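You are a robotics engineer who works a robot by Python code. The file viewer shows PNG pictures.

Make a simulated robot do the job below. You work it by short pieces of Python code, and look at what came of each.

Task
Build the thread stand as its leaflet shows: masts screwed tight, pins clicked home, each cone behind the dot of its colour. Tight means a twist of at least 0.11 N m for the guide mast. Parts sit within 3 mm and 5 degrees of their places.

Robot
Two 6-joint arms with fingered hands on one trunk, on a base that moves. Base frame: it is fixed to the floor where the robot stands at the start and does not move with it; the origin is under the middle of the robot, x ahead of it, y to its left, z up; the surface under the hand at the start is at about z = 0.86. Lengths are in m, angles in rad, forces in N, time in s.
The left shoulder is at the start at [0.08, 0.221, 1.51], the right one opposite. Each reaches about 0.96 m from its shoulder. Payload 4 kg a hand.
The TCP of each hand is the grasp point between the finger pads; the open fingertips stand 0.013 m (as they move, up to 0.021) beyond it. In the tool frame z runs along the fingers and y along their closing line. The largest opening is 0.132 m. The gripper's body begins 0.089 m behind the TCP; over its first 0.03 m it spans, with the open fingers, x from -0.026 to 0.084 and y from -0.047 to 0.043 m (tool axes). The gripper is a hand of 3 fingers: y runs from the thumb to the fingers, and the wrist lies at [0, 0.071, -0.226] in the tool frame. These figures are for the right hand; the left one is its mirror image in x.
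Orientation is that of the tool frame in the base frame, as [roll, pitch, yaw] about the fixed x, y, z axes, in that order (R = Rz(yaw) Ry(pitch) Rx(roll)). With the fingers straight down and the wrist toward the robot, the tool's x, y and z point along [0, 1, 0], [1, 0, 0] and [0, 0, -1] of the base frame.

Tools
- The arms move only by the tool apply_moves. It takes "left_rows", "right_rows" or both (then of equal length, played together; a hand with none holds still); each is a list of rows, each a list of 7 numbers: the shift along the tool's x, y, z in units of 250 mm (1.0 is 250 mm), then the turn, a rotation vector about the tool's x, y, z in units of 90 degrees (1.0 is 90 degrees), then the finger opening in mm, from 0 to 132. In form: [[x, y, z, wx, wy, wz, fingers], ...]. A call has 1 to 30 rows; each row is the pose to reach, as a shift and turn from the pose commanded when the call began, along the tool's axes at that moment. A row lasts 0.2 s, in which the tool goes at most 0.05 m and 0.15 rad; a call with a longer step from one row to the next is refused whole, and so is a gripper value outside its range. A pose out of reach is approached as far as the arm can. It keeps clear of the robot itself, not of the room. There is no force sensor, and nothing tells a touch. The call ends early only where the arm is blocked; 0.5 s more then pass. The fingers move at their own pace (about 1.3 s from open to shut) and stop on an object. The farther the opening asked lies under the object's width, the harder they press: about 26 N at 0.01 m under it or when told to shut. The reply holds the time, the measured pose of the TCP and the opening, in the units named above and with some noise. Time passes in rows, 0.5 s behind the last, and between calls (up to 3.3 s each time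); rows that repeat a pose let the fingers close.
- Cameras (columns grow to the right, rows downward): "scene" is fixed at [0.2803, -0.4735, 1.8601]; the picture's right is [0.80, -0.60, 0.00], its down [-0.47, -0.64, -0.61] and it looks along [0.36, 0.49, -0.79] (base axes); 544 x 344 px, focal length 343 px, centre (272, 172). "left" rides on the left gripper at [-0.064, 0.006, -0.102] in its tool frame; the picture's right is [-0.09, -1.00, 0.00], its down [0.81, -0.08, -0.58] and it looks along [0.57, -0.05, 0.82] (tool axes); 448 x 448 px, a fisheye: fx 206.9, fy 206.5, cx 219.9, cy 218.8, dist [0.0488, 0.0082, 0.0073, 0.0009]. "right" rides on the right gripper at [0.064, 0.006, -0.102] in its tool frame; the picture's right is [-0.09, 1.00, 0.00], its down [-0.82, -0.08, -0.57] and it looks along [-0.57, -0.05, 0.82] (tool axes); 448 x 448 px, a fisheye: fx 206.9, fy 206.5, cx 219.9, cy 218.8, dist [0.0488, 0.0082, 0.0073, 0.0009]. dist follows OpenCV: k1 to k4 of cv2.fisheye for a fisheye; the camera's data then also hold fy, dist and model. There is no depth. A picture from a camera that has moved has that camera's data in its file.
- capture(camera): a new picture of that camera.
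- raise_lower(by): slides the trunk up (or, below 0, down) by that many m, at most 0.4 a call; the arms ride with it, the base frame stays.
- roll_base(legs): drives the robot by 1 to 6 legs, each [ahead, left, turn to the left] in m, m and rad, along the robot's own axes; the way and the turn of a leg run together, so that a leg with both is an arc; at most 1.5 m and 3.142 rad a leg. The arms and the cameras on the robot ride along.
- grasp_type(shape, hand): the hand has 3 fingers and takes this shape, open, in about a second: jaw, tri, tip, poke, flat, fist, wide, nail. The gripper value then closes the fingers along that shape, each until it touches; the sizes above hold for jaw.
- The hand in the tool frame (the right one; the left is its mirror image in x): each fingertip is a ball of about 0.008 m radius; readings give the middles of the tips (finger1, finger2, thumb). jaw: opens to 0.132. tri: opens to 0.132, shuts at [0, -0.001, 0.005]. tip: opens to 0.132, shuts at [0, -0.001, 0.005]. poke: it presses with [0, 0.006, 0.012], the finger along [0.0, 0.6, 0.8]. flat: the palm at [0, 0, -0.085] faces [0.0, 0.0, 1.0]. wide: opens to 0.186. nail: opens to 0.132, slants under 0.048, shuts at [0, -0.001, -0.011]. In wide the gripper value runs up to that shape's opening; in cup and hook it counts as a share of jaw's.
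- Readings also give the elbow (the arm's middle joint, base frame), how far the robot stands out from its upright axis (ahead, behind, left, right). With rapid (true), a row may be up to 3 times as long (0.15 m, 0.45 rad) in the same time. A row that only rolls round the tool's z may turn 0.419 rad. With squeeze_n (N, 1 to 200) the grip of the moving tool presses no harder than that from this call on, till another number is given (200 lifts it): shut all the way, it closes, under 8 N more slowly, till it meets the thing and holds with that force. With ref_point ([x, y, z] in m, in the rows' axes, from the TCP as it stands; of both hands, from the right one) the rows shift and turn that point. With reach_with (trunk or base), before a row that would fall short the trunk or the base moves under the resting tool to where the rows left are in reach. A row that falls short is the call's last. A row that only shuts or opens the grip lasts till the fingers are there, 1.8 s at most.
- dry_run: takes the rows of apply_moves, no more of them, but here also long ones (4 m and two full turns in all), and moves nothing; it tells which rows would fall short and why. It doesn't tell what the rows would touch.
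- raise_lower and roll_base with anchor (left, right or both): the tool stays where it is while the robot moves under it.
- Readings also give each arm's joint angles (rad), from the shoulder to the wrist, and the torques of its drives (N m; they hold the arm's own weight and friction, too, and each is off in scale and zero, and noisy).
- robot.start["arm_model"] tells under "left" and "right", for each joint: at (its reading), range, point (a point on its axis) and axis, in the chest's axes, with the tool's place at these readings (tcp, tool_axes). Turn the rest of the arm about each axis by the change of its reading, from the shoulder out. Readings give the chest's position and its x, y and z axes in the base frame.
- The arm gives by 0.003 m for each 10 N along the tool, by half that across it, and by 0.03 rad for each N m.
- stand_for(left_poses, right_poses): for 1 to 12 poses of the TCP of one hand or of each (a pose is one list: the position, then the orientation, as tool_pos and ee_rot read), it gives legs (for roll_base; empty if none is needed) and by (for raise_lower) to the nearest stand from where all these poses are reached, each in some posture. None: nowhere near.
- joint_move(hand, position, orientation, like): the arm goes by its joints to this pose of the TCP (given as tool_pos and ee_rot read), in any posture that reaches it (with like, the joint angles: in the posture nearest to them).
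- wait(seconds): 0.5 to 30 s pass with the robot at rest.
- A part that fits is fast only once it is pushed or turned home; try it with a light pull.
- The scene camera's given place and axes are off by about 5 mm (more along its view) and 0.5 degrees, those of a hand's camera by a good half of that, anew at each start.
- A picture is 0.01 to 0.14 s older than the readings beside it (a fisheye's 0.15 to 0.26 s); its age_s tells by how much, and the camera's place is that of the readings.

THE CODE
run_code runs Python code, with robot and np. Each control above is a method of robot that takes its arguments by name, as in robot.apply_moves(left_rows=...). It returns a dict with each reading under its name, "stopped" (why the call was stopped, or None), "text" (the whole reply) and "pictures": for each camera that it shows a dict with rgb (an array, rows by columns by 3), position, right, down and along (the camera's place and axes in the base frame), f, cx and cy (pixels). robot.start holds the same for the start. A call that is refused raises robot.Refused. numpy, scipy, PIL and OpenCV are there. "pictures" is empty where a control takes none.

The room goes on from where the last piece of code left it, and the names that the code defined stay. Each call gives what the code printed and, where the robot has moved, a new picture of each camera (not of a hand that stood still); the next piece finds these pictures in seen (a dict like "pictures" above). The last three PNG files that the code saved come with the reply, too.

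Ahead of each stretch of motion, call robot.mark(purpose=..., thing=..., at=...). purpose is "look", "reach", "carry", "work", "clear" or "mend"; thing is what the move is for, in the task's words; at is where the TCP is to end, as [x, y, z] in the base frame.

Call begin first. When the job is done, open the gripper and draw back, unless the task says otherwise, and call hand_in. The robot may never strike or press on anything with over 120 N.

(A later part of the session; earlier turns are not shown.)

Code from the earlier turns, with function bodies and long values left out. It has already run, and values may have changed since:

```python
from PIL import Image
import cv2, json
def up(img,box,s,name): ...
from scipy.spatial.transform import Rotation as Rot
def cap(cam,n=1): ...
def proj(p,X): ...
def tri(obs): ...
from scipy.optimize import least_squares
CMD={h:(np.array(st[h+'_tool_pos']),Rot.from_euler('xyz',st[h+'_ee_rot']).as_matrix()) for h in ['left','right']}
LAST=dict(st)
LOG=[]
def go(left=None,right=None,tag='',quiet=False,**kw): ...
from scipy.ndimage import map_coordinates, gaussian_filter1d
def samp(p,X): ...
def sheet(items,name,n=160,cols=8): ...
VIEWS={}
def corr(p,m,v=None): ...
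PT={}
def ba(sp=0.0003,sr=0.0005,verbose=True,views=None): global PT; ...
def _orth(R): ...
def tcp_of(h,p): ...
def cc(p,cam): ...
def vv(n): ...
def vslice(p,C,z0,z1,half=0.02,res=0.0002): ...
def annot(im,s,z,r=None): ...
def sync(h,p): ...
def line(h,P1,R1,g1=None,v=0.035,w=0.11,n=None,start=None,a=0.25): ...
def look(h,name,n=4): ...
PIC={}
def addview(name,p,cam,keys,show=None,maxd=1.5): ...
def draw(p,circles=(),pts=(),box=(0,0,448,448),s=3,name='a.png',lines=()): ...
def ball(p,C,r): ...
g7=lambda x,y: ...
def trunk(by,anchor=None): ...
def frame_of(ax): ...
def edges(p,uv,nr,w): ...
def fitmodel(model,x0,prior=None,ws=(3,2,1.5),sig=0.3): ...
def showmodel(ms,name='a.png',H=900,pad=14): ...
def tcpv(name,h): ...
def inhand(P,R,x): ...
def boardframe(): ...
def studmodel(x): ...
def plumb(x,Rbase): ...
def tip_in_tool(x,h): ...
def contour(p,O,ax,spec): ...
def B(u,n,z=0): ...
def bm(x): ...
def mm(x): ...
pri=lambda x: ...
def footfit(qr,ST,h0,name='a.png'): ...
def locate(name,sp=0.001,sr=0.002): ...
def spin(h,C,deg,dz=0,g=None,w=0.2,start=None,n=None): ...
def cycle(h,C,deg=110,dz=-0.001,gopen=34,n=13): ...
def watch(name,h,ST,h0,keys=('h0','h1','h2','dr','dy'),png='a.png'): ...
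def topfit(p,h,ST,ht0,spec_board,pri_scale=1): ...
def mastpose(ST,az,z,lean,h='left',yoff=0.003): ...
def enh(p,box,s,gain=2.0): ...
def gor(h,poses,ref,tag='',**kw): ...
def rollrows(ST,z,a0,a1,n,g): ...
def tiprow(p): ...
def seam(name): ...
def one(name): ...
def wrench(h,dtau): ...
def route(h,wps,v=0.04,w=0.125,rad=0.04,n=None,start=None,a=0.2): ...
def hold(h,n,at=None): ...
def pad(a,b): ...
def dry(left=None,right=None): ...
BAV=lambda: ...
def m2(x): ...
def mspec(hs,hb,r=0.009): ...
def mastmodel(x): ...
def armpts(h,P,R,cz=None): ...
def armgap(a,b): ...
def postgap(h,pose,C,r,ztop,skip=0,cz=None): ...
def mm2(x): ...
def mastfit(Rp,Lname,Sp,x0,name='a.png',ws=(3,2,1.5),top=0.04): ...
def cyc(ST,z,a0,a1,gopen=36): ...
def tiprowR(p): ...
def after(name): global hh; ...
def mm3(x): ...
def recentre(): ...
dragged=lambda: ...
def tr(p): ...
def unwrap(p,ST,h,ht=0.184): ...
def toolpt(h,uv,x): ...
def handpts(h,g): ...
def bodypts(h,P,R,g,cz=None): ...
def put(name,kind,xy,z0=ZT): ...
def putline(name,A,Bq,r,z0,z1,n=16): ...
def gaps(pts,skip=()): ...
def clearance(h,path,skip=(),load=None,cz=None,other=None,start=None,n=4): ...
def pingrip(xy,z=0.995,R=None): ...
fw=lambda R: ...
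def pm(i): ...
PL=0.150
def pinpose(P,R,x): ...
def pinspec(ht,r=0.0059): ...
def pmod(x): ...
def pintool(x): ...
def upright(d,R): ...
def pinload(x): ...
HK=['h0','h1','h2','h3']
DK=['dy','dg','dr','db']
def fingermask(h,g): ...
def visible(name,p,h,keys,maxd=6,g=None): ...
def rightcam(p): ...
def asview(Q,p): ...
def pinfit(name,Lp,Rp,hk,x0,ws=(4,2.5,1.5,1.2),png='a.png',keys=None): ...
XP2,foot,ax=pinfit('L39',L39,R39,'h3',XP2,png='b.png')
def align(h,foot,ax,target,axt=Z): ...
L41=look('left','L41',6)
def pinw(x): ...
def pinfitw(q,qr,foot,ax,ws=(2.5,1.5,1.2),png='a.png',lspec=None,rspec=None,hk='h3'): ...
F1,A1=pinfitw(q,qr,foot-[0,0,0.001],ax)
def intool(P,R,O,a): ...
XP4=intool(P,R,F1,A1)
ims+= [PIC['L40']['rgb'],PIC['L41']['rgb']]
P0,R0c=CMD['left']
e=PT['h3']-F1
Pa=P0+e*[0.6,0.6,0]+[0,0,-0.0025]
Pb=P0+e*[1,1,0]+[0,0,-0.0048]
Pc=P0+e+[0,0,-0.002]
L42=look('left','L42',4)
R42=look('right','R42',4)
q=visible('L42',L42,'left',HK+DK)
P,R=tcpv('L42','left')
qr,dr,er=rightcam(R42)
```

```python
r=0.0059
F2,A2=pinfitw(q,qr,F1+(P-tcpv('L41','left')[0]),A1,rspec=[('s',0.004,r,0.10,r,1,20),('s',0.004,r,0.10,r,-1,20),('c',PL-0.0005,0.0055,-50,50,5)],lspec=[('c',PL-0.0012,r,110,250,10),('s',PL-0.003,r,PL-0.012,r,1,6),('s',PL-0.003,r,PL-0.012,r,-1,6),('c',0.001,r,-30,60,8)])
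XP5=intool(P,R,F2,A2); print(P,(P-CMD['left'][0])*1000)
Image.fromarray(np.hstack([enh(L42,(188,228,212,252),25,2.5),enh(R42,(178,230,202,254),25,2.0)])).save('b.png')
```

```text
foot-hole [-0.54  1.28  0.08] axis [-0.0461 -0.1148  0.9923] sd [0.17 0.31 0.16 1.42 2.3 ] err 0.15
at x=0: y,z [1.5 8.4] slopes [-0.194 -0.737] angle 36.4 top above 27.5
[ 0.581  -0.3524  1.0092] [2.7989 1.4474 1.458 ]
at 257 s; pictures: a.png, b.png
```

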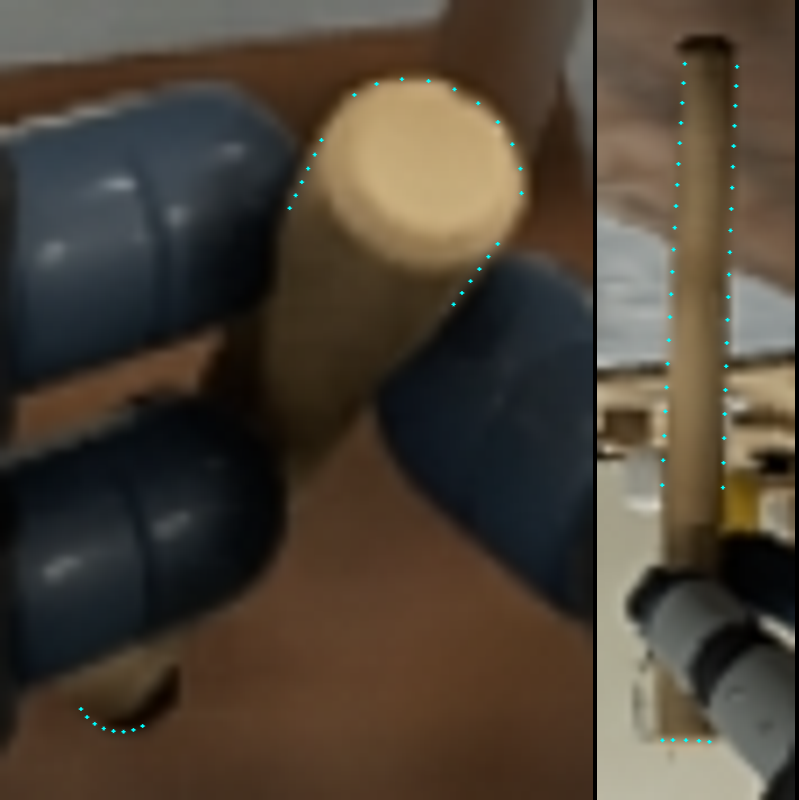

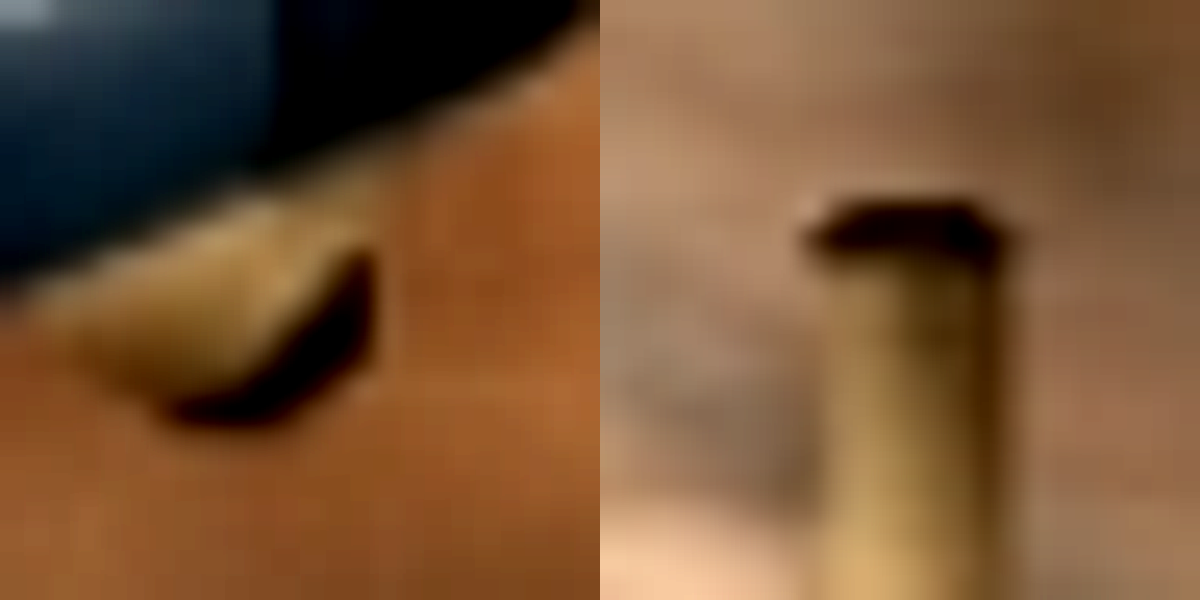

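```python
P0,R0c=CMD['left']
Fc=F2-[0,0,0.002]   # where the foot would be if nothing held it up
Pu,Ru=align('left',Fc,A2,PT['h3']+[0,0,0.001])
ps=line('left',Pu,Ru,n=3); ps[0]=(ps[0][0]+[0,0,0.0015],ps[0][1],0); ps[1]=(ps[1][0]+[0,0,0.001],ps[1][1],0)
ps+=[(Pu+[0,0,-d],Ru,0) for d in (0.002,0.005,0.008)]
robot.mark(purpose='work',thing='first pin',at=[float(v) for v in ps[-1][0]])
go(left=ps,tag='p0 in mouth')
L43=look('left','L43',4); R43=look('right','R43',4)
q=visible('L43',L43,'left',HK[:3]+DK); P,R=tcpv('L43','left'); qr,dr,er=rightcam(R43)
Image.fromarray(np.hstack([enh(L43,(170,160,270,280),7,1.8),enh(R43,(165,225,215,345),7,1.6)])).save('b.png')
print(LAST['left_fingertips'],LAST['left_grip_width'],(P-CMD['left'][0])*1000)
```

```text
left meas [ 0.5871 -0.3375  1.0059] err mm [2.4 3.  1.7] rot err mrad [-2.1  0.9  1.1] grip 0.0055 q [-1.18  0.58  0.    1.33 -0.18 -0.7   2.31] tq [-0.87, 22.1, -1.0, 4.96, -0.21, 0.08, -0.11]
t 258.2 chest [0.1292, 0.0976, 1.3404]
L43 tcp [ 0.5875 -0.3388  1.0058] off cmd mm [2.9 1.6 1.6] mrad [-1.7  0.9  1.1] | reading-cam [-0.4  1.3  0.1]
R43 tcp [ 0.4705 -0.501   0.9513] off cmd mm [ 0.5 -1.   0.6] mrad [-5.9 -0.1  5. ] | reading-cam [ 1.  -0.4  2.1]
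L43 d [ 1.   0.7 -1.1 -0.6  0.1 -1.1] rms 0.016 2
[[-0.0119, 0.0107, 0.0054], [0.012, 0.0094, 0.0039], [-0.0001, -0.0111, 0.0041]] 0.0055 [1.7068 0.9491 2.6013]
at 258 s; pictures: scene, left, b.png
```

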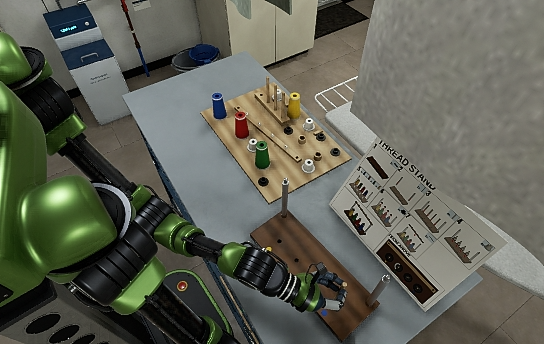

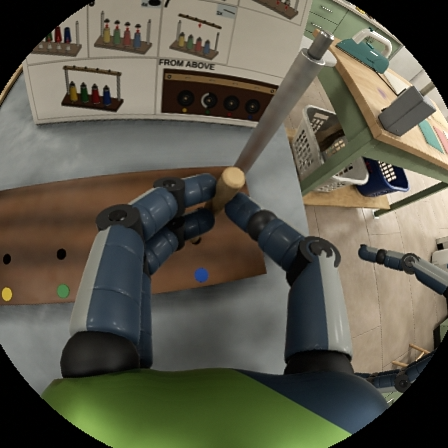

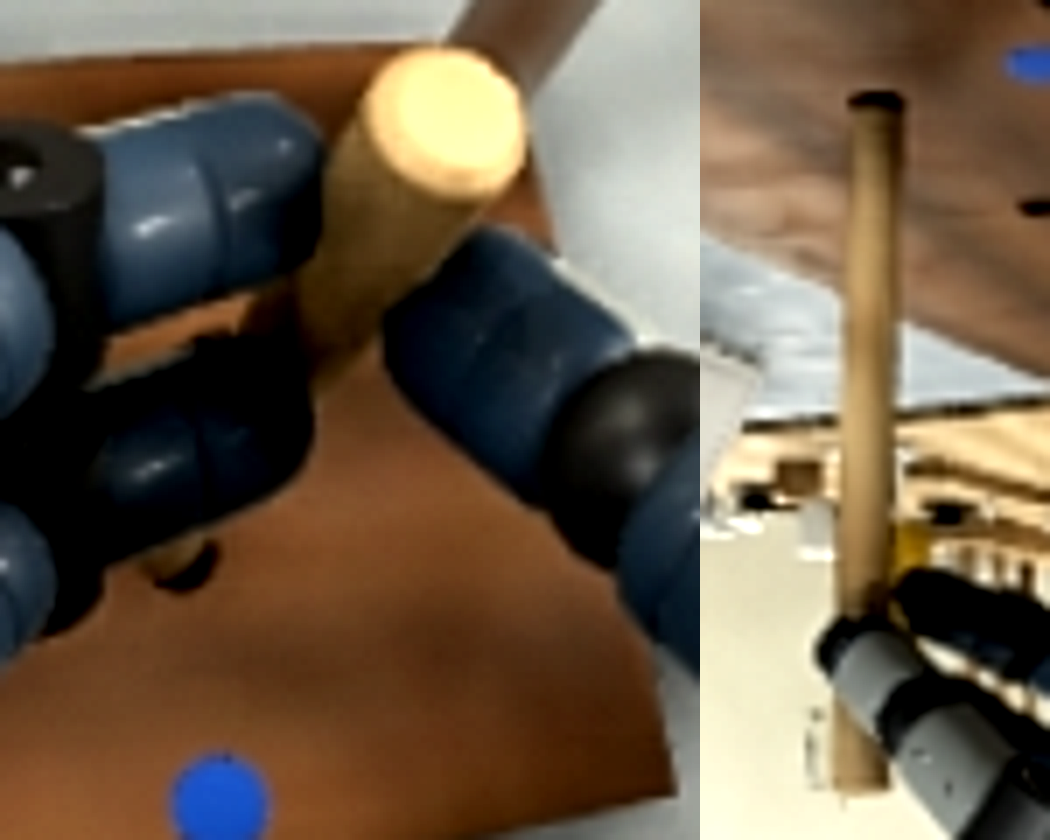

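```python
q=visible('L43',L43,'left',HK[:3]+DK,g=6); 
addview('L43',L43,'left',['h0','h1','dy','dg','db'],'c.png',maxd=6); VIEWS['L43']['skip']=True; q=locate('L43'); P,R=tcpv('L43','left'); print((P-CMD['left'][0])*1000)
F3,A3=pinfitw(q,qr,PT['h3']+[0.001,0.0015,0],np.array([0,0,1.]),rspec=[('s',0.004,r,0.10,r,1,20),('s',0.004,r,0.10,r,-1,20),('c',PL-0.0005,0.0055,-50,50,5)],lspec=[('c',PL-0.0012,r,110,250,10),('s',PL-0.003,r,PL-0.012,r,1,6),('s',PL-0.003,r,PL-0.012,r,-1,6),('c',0.001,r,-30,60,8)])
XP6=intool(P,R,F3,A3)
def over(p,box,s,curves,gain=2.2):
    im=enh(p,box,s,gain).copy()
    for X,col in curves:
        uv=(proj(p,X)+.5-[box[0],box[1]])*s-.5
        for u in (uv*16).round().astype(int): cv2.circle(im,tuple(map(int,u)),24,col,-1,cv2.LINE_AA,4)
    return im
def ring(C,r,n=36): a=np.linspace(0,2*np.pi,n,endpoint=False); return np.array(C)+r*np.stack([np.cos(a),np.sin(a),0*a],1)
cv=[(ring(PT['h3'],0.0066),(0,255,255)),(ring(F3+[0,0,0.0012],0.0059),(255,0,0))]
Image.fromarray(np.hstack([over(q,(185,227,209,251),25,cv),over(qr,(178,230,202,254),25,cv,2.0)])).save('b.png')
```

```text
L43 d [ 1.   0.7 -1.1 -0.6  0.1 -1.1] rms 0.016 2
L43 d [ 1.   0.5 -1.3 -1.1  0.2 -1.3] rms 0.047 5
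[1.7708 1.0059 2.7764]
foot-hole [-0.59  0.59 -0.02] axis [ 0.0142 -0.003   0.9999] sd [0.15 0.26 0.17 1.45 2.12] err 0.13
at x=0: y,z [ 2.8 10.7] slopes [-0.199 -0.713] angle 35.5 top above 32.4
at 258 s; pictures: c.png, a.png, b.png
```

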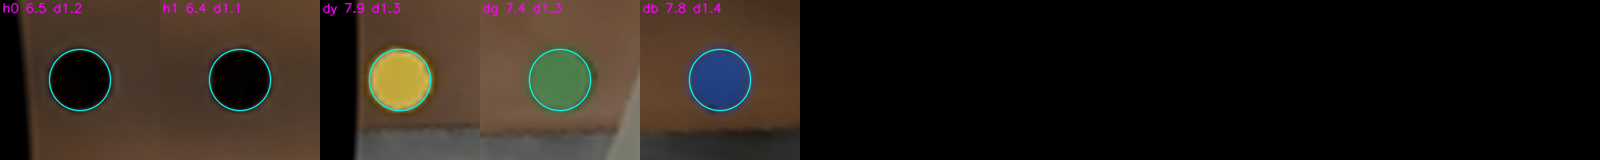

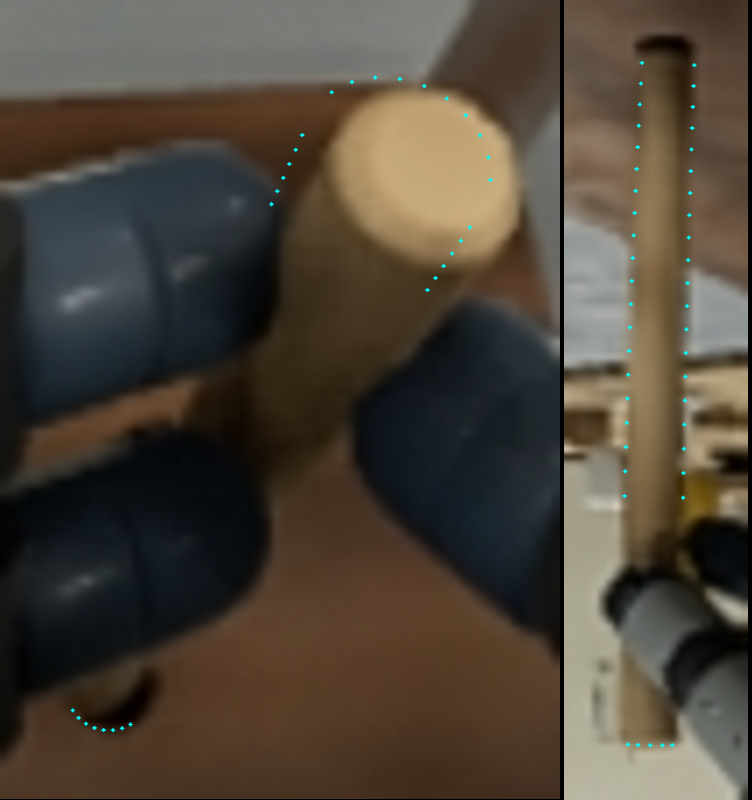

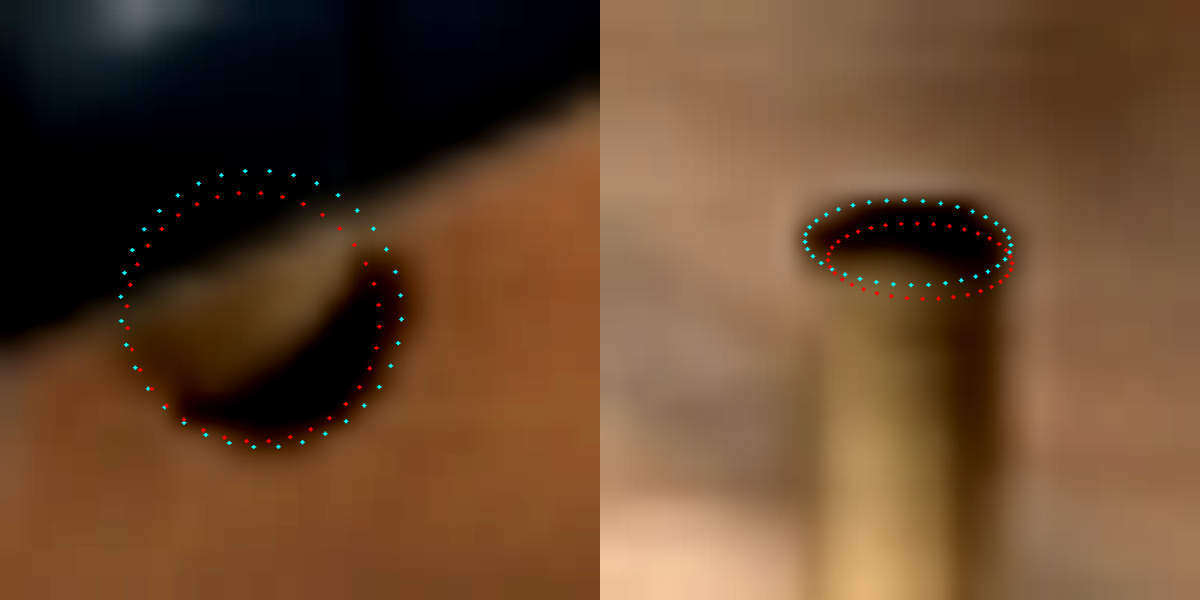

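```python
top,e=tri([(q,(170+445/7-.5,160+121/7-.5)),(qr,(165+(860-700)/7-.5,225+790/7-.5))]); print(top,e)
f0=PT['h3']+[0.0019,0.003,0]; a0=(top-f0)/np.linalg.norm(top-f0)
LS=[('c',PL-0.0012,r,110,250,10),('s',PL-0.003,r,PL-0.012,r,1,6),('s',PL-0.003,r,PL-0.012,r,-1,6),('c',0.0012,r,-20,70,8)]
RS=[('s',0.004,r,0.10,r,1,20),('s',0.004,r,0.10,r,-1,20),('c',PL-0.0005,0.0055,-50,50,5),('c',0.0012,r,-50,50,5)]
F3,A3=pinfitw(q,qr,f0,a0,ws=(1.5,1.2,1.0),rspec=RS,lspec=LS)
XP6=intool(P,R,F3,A3)
cv=[(ring(PT['h3'],0.0066),(0,255,255)),(ring(F3+[0,0,0.0012],0.0059),(255,0,0))]
Image.fromarray(np.hstack([over(q,(185,227,209,251),25,cv),over(qr,(178,230,202,254),25,cv,2.0)])).save('b.png')
```

```text
[ 0.5948 -0.3413  1.0316] [array([ 0.31, -0.56]), array([ 0.2 , -0.13])]
foot-hole [1.53 3.87 0.35] axis [-0.0081 -0.0365  0.9993] sd [0.16 0.28 0.16 1.38 2.25] err 0.13
at x=0: y,z [ 2.  10.3] slopes [-0.25  -0.736] angle 36.3 top above 32.4
at 258 s; pictures: a.png, b.png
```

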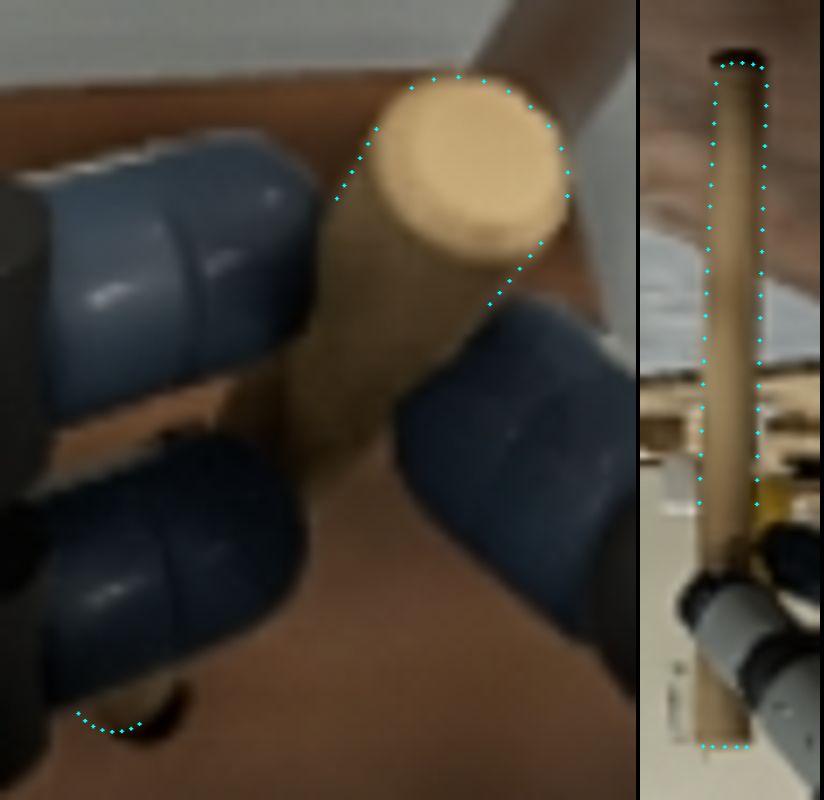

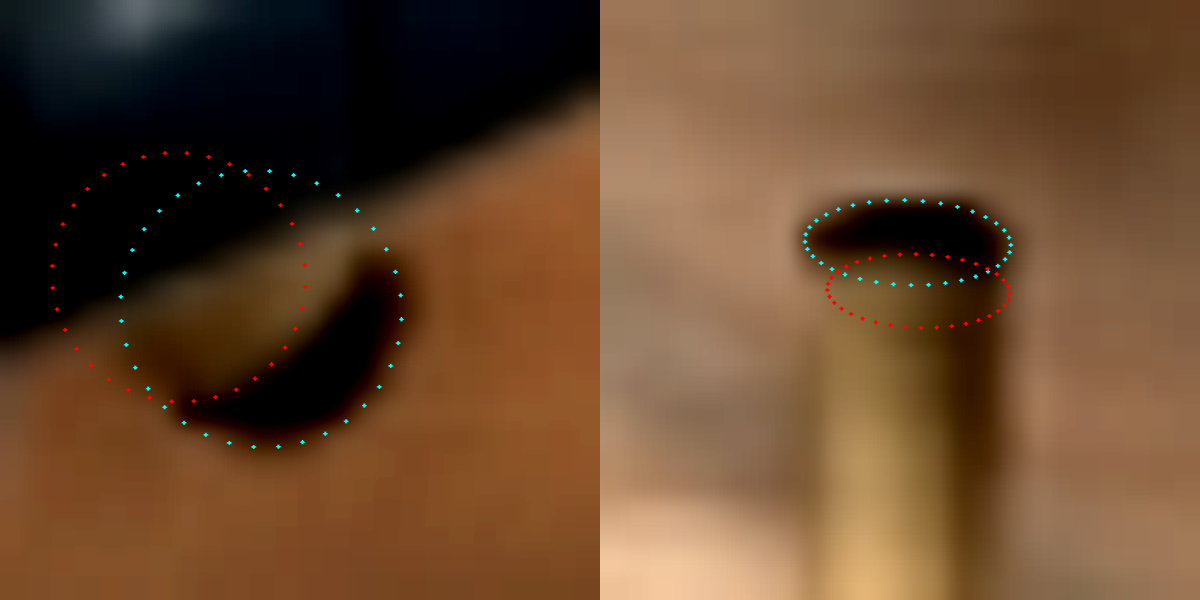

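```python
P0,R0c=CMD['left']; sh=np.array([-0.0015-0.0006,-0.0037-0.0003,0])
ps=[(P0+[0,0,0.0065],R0c,0),(P0+sh*0.6+[0,0,0.0075],R0c,0),(P0+sh+[0,0,0.0065],R0c,0)]
robot.mark(purpose='mend',thing='first pin',at=[float(v) for v in ps[-1][0]])
go(left=ps,tag='p0 recentre')
L44=look('left','L44',4); R44=look('right','R44',4)
addview('L44',L44,'left',['h0','h1','dy','dg','db'],None,maxd=6); VIEWS['L44']['skip']=True; q=locate('L44'); P,R=tcpv('L44','left'); qr,dr,er=rightcam(R44)
print(LAST['left_fingertips'],LAST['left_grip_width'],(P-CMD['left'][0])*1000)
f,d=pintool(XP6); f0=P+R@f; a0=R@d; print('pred',(f0-PT['h3'])*1000,a0)
F4,A4=pinfitw(q,qr,f0,a0,ws=(1.5,1.2,1.0),rspec=RS,lspec=LS)
XP7=intool(P,R,F4,A4)
cv=[(ring(PT['h3'],0.0066),(0,255,255)),(ring(F4+[0,0,0.0012],0.0059),(255,0,0))]
Image.fromarray(np.hstack([over(q,(185,227,209,251),25,cv),over(qr,(178,230,202,254),25,cv,2.0)])).save('b.png')
```

```text
left meas [ 0.5846 -0.3409  1.01  ] err mm [ 2.   3.6 -0.7] rot err mrad [2.1 2.9 2.7] grip 0.0068 q [-1.18  0.6   0.    1.33 -0.19 -0.72  2.32] tq [-1.48, 27.78, -0.8, 7.14, -0.67, 0.88, -0.33]
t 259.2 chest [0.1295, 0.0972, 1.3403]
L44 tcp [ 0.5859 -0.3442  1.0107] off cmd mm [ 3.3  0.2 -0. ] mrad [-0.5  3.   1. ] | reading-cam [-1.3  3.3 -0.7]
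R44 tcp [ 0.4705 -0.5011  0.9513] off cmd mm [ 0.5 -1.1  0.6] mrad [-6.  -0.1  5. ] | reading-cam [ 1.1 -0.5  2.1]
L44 d [-1.6  0.3 -0.5  0.1 -1.5 -0.9] rms 0.031 5
[[-0.0123, 0.0107, 0.0044], [0.012, 0.0094, 0.0039], [-0.0001, -0.0111, 0.0041]] 0.0068 [ 3.1933  2.1588 -0.0422]
pred [0.767  1.3597 4.0322] [-0.0073 -0.0392  0.9992]
foot-hole [ 1.61 -2.9   3.58] axis [-0.0099 -0.0182  0.9998] sd [0.19 0.32 0.15 1.55 2.44] err 0.12
at x=0: y,z [ 0.4 11.4] slopes [-0.225 -0.747] angle 36.7 top above 32.4
at 259 s; pictures: scene, left, a.png, b.png
```

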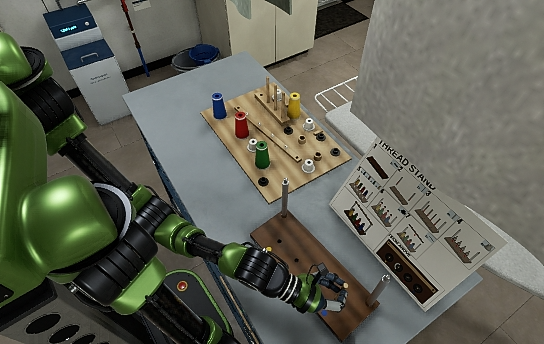

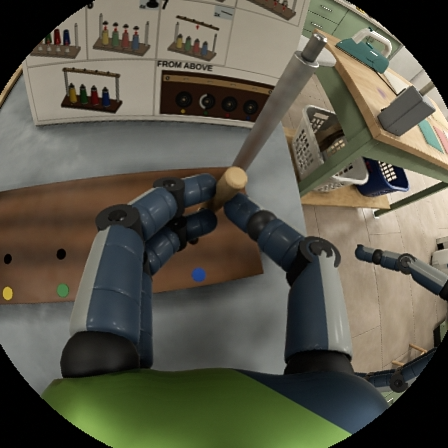

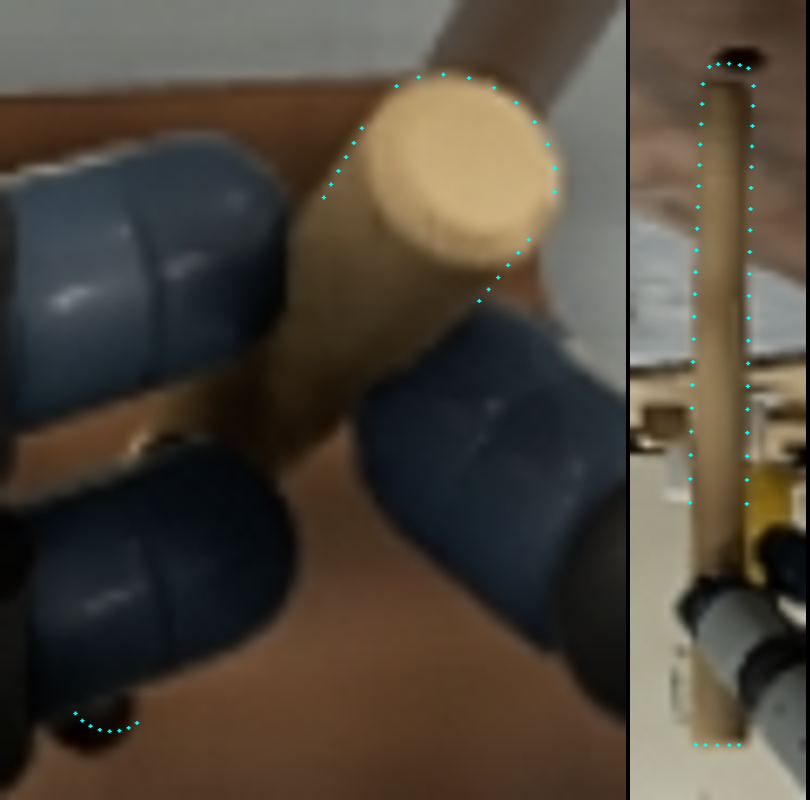

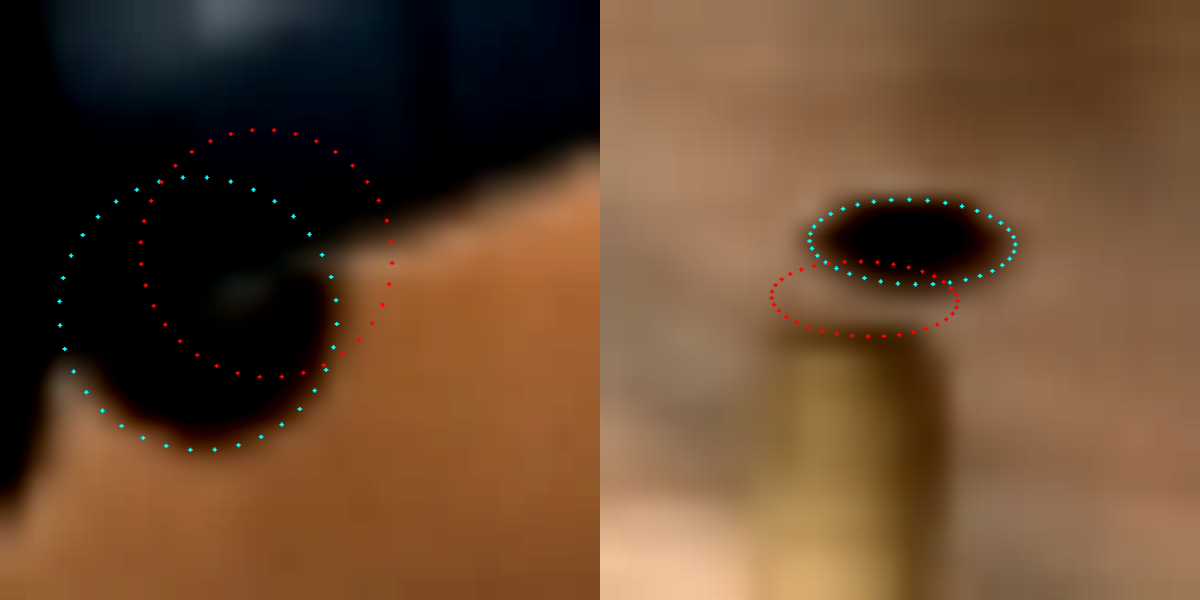

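```python
LS2=[('c',PL-0.0012,r,110,250,10),('s',PL-0.003,r,PL-0.012,r,1,6),('s',PL-0.003,r,PL-0.012,r,-1,6),('s',PL-0.035,r,PL-0.042,r,1,4)]
top=F4+A4*PL+[0,-0.0005,0]
for off in ([0.008,0.005],[0.011,0.009]):
    f0=PT['h3']+np.r_[off,0.0036]; a0=(top-f0)/np.linalg.norm(top-f0)
    F4b,A4b=pinfitw(q,qr,f0,a0,ws=(2,1.5,1.2,1.0),rspec=RS,lspec=LS2)
XP7=intool(P,R,F4b,A4b)
cv=[(ring(PT['h3'],0.0066),(0,255,255)),(ring(F4b+[0,0,0.0012],0.0059),(255,0,0))]
Image.fromarray(np.hstack([over(q,(180,215,216,251),16,cv),over(qr,(172,228,208,264),16,cv,2.0)])).save('b.png')
S44=cap('scene',6); u=proj(S44,CMD['left'][0])[0].astype(int)
up(S44['rgb'],(u[0]-35,u[1]-25,u[0]+35,u[1]+45),12,'c.png')
```

```text
foot-hole [7.46 4.88 4.28] axis [-0.0511 -0.0719  0.9961] sd [0.25 0.39 0.14 1.97 2.98] err 0.14
foot-hole [7.46 4.89 4.28] axis [-0.0511 -0.0719  0.9961] sd [0.25 0.39 0.14 1.97 2.98] err 0.14
at x=0: y,z [ 2.3 12.3] slopes [-0.312 -0.795] angle 38.5 top above 33.5
at 259 s; pictures: a.png, b.png, c.png
```

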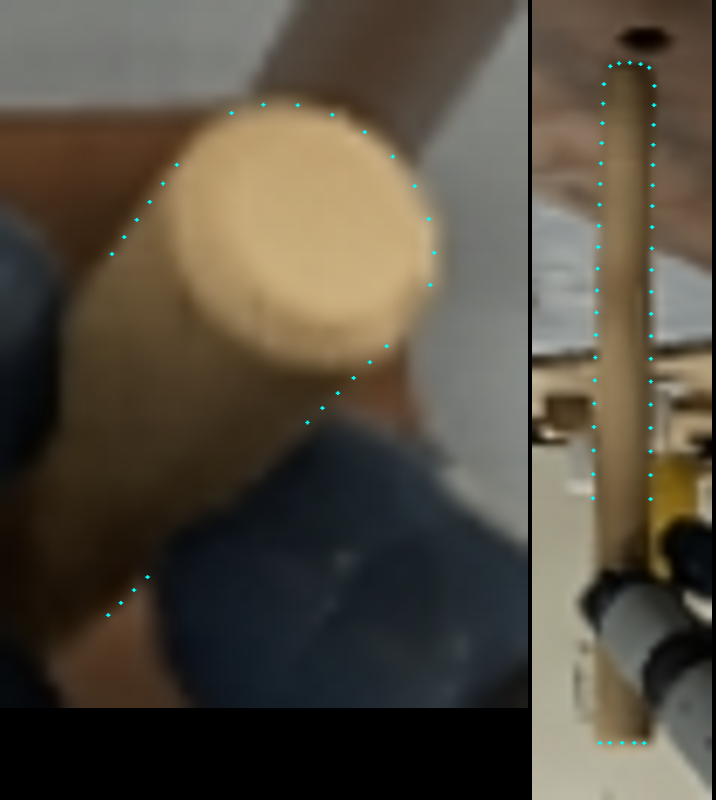

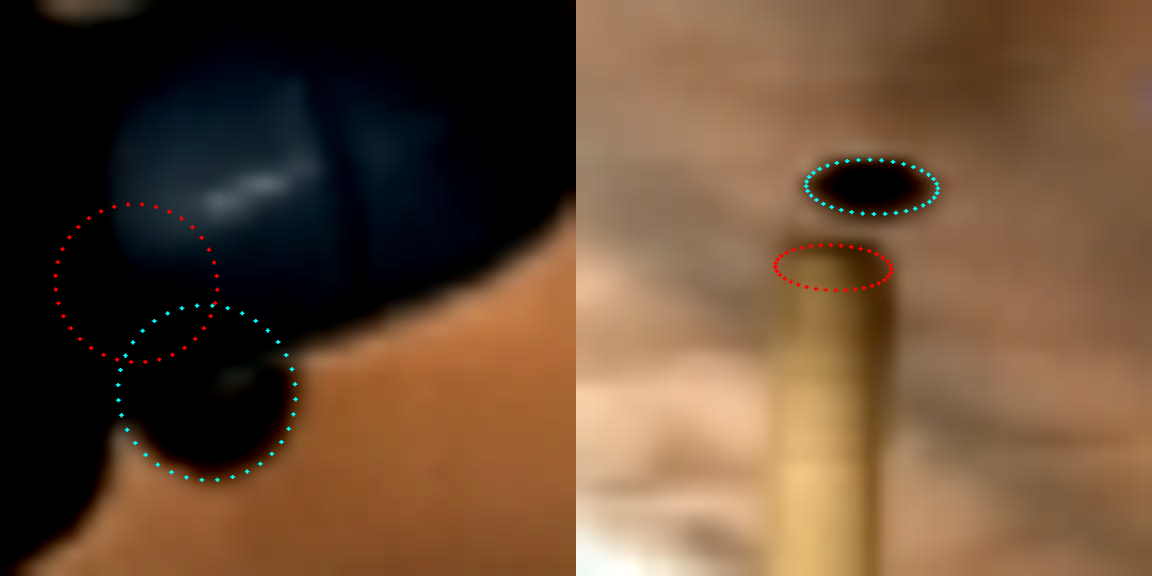

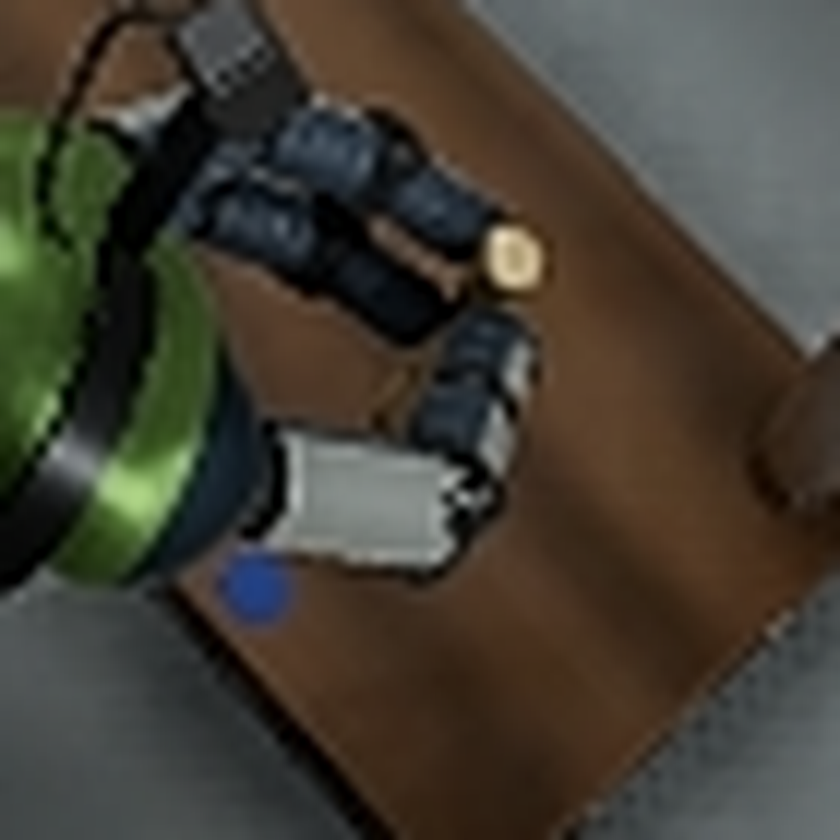

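```python
q43=vv('L43'); P43,R43c=tcpv('L43','left'); qr43=rightcam(R43)[0]
Fb,Ab=pinfitw(q43,qr43,F3,A3,ws=(1.5,1.2,1.0),rspec=RS,lspec=LS2,png=None); xb=intool(P43,R43c,Fb,Ab)
q42=vv('L42'); P42,R42c=tcpv('L42','left'); qr42=rightcam(R42)[0]
f0=PT['h3']+[0.0015,0.0036,0]; t0=F2+A2*PL
Fb2,Ab2=pinfitw(q42,qr42,f0,(t0-f0)/np.linalg.norm(t0-f0),ws=(1.5,1.2,1.0),rspec=RS,lspec=LS,png=None); xb2=intool(P42,R42c,Fb2,Ab2)
def pinch(x,tips=None):
    t=np.array(tips or LAST['left_fingertips']); u,th=t[0],t[2]; L=(u-th)/np.linalg.norm(u-th); f,d=pintool(x); n=np.cross(L,d); n/=np.linalg.norm(n); n*=np.sign(n[2]); m=(u+th)/2
    c=f+d*((m-f)@d); lo=t[1]-f; lo=np.linalg.norm(lo-d*(lo@d))
    print('alpha',np.degrees(np.arcsin(d@L)).round(1),'outward mm',round((f-m)@n*1000,1),'pinch above foot',round((m-f)@d*1000,1),'lower finger dist',round(lo*1000,1)); return c,L,d
T0=[[-0.012,0.0107,0.005],[0.012,0.0094,0.004],[-0.0001,-0.0112,0.0042]]
for x in (XP2,XP4,xb2,XP6,xb,XP7): pinch(x,T0)
L44b=look('left','L44b',4)
print(np.abs(L44b['rgb'].astype(float)-L44['rgb'])[160:260,180:260].mean(), L44['age_s'],L44b['age_s'],R44['age_s'],S44['age_s'])
print(CMD['left'][1]@np.array([-0.476,0.879,0.03]))
```

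```text
foot-hole [1.87 4.48 0.28] axis [-0.0101 -0.041   0.9991] sd [0.27 0.41 0.16 2.11 3.14] err 0.11
at x=0: y,z [ 2.1 10.4] slopes [-0.256 -0.738] angle 36.4 top above 32.3
foot-hole [0.95 3.88 0.61] axis [-0.0568 -0.1325  0.9896] sd [0.17 0.29 0.15 1.41 2.24] err 0.12
at x=0: y,z [2.  8.5] slopes [-0.22  -0.748] angle 36.8 top above 27.8
alpha 19.9 outward mm -2.5 pinch above foot 128.4 lower finger dist 11.5
alpha 12.7 outward mm -1.2 pinch above foot 129.0 lower finger dist 12.3
alpha 11.8 outward mm -0.8 pinch above foot 129.7 lower finger dist 12.4
alpha 10.7 outward mm 0.8 pinch above foot 126.2 lower finger dist 13.6
alpha 10.4 outward mm 0.8 pinch above foot 126.3 lower finger dist 13.6
alpha 7.8 outward mm 2.1 pinch above foot 126.4 lower finger dist 15.2
L44b tcp [ 0.5859 -0.3442  1.0107] off cmd mm [ 3.3  0.2 -0. ] mrad [-0.5  3.   1. ] | reading-cam [-1.3  3.3 -0.7]
0.45616666666666666 0.207 0.207 0.171 0.087
[0.4887 0.8435 0.223 ]
at 259 s; pictures: none, as the robot has not moved
```

```python
def shift(a,b,box):
    A=cv2.cvtColor(a,cv2.COLOR_RGB2GRAY).astype(np.float32); B_=cv2.cvtColor(b,cv2.COLOR_RGB2GRAY).astype(np.float32)
    ys,xs=np.mgrid[box[1]:box[3],box[0]:box[2]]
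    t=A[ys,xs]; t=(t-t.mean())/t.std()
    def f(d):
        v=map_coordinates(B_,[ys+d[1],xs+d[0]],order=3); return ((v-v.mean())/v.std()-t).ravel()
    return least_squares(f,[0.1,0.1],diff_step=None,x_scale=0.1).x.round(2)
for k in ['L42','L43','L44']:
    print(k,'upper',shift(L41['rgb'],PIC[k]['rgb'],(187,180,212,194)),'thumb',shift(L41['rgb'],PIC[k]['rgb'],(232,200,256,222)),'lower',shift(L41['rgb'],PIC[k]['rgb'],(188,214,208,228)))
Image.fromarray(np.hstack([enh(PIC[k],(185,160,255,250),6,2.0) for k in ['L41','L42','L43','L44']])).save('a.png')
```

```text
L42 upper [-0.09 -0.01] thumb [-0.01 -0.06] lower [-0.12  0.05]
L43 upper [1.13 0.63] thumb [ 0.01 -0.02] lower [0.39 0.28]
L44 upper [0.66 0.64] thumb [-0.48  0.25] lower [2.27 0.84]
at 259 s; pictures: a.png
```

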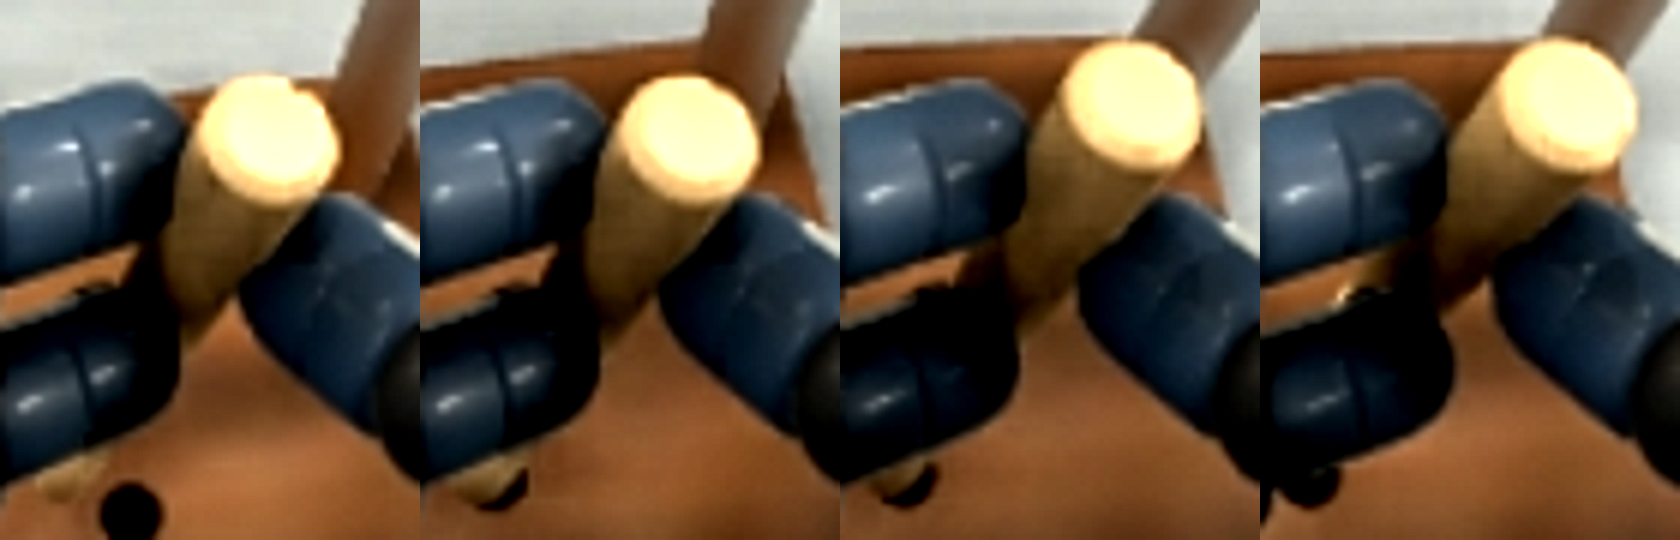

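```python
BIAS=np.array([0.00035,0.0008,0.0003])
top=F4b+A4b*PL; Fn=F4b-BIAS+np.array([0.5,0.86,0])*0.003; An=(top-Fn)/np.linalg.norm(top-Fn)
Fn=Fn+[-0.0003,-0.0007,-0.0005]   # rest of the last step, not yet in the picture
Ph,Rh=align('left',Fn,An,PT['h3']+[0,0,0.0015]); print(Ph-CMD['left'][0],np.degrees(Rot.from_matrix(Rh@CMD['left'][1].T).as_rotvec()))
ps=[(Ph,Rh,0),(Ph,Rh,0)]
robot.mark(purpose='mend',thing='first pin',at=[float(v) for v in Ph])
go(left=ps,tag='p0 hover')
L45=look('left','L45',4); R45=look('right','R45',4)
addview('L45',L45,'left',['h0','h1','dy','dg','db'],None,maxd=8); VIEWS['L45']['skip']=True; q=locate('L45'); P,R=tcpv('L45','left'); qr,dr,er=rightcam(R45)
print(LAST['left_fingertips'],LAST['left_grip_width'],(P-CMD['left'][0])*1000,Rot.from_matrix(R@CMD['left'][1].T).as_rotvec()*1000)
f,d=pintool(XP7); f0=P+R@f; a0=R@d; print('pred',(f0-PT['h3'])*1000,a0)
F5,A5=pinfitw(q,qr,f0,a0,ws=(2,1.5,1.2,1.0),rspec=RS,lspec=LS2)
XP8=intool(P,R,F5,A5); pinch(XP8,T0)
cv=[(ring(PT['h3'],0.0066),(0,255,255)),(ring(F5+[0,0,0.0012],0.0059),(255,0,0))]
Image.fromarray(np.hstack([over(q,(180,215,216,251),16,cv),over(qr,(172,228,208,264),16,cv,2.0)])).save('b.png')
Image.fromarray(np.hstack([enh(PIC[k],(175,160,255,250),8,2.0) for k in ['L44','L45']])).save('c.png')
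```

```text
[-0.001   0.0045 -0.0006] [-4.7923  3.3628  0.    ]
left meas [ 0.5846 -0.3373  1.0097] err mm [ 3.   2.6 -0.4] rot err mrad [1.3 0.7 1.2] grip 0.0068 q [-1.16  0.56  0.    1.38 -0.12 -0.68  2.34] tq [-1.24, 26.45, -0.88, 7.32, -0.68, 0.9, -0.29]
t 260.0 chest [0.1297, 0.0977, 1.3403]
L45 tcp [ 0.5848 -0.3378  1.0092] off cmd mm [ 3.1  2.2 -0.9] mrad [-1.8  0.   1.4] | reading-cam [-0.2  0.5  0.5]
R45 tcp [ 0.4706 -0.5008  0.9513] off cmd mm [ 0.6 -0.8  0.6] mrad [-5.8  0.2  5.1] | reading-cam [ 1.1 -0.4  2.1]
L45 d [-3.6  0.3 -3.8  0.6 15.2 -1.2] rms 1.425 5
[[-0.0123, 0.0107, 0.0044], [0.0118, 0.0101, 0.0039], [-0.0001, -0.0111, 0.0041]] 0.0068 [2.2971 5.1597 1.9703] [-16.8273   0.5812  -1.1152]
pred [-1.3636 -0.2061  4.9102] [0.0049 0.0292 0.9996]
foot-hole [-3.86 -0.78  3.53] axis [0.0317 0.0274 0.9991] sd [0.3  0.47 0.16 2.24 3.56] err 0.13
at x=0: y,z [ 1.8 13.3] slopes [-0.3   -0.751] angle 36.9 top above 32.5
alpha 8.5 outward mm 3.3 pinch above foot 127.8 lower finger dist 16.0
at 260 s; pictures: scene, left, a.png, b.png, c.png
```

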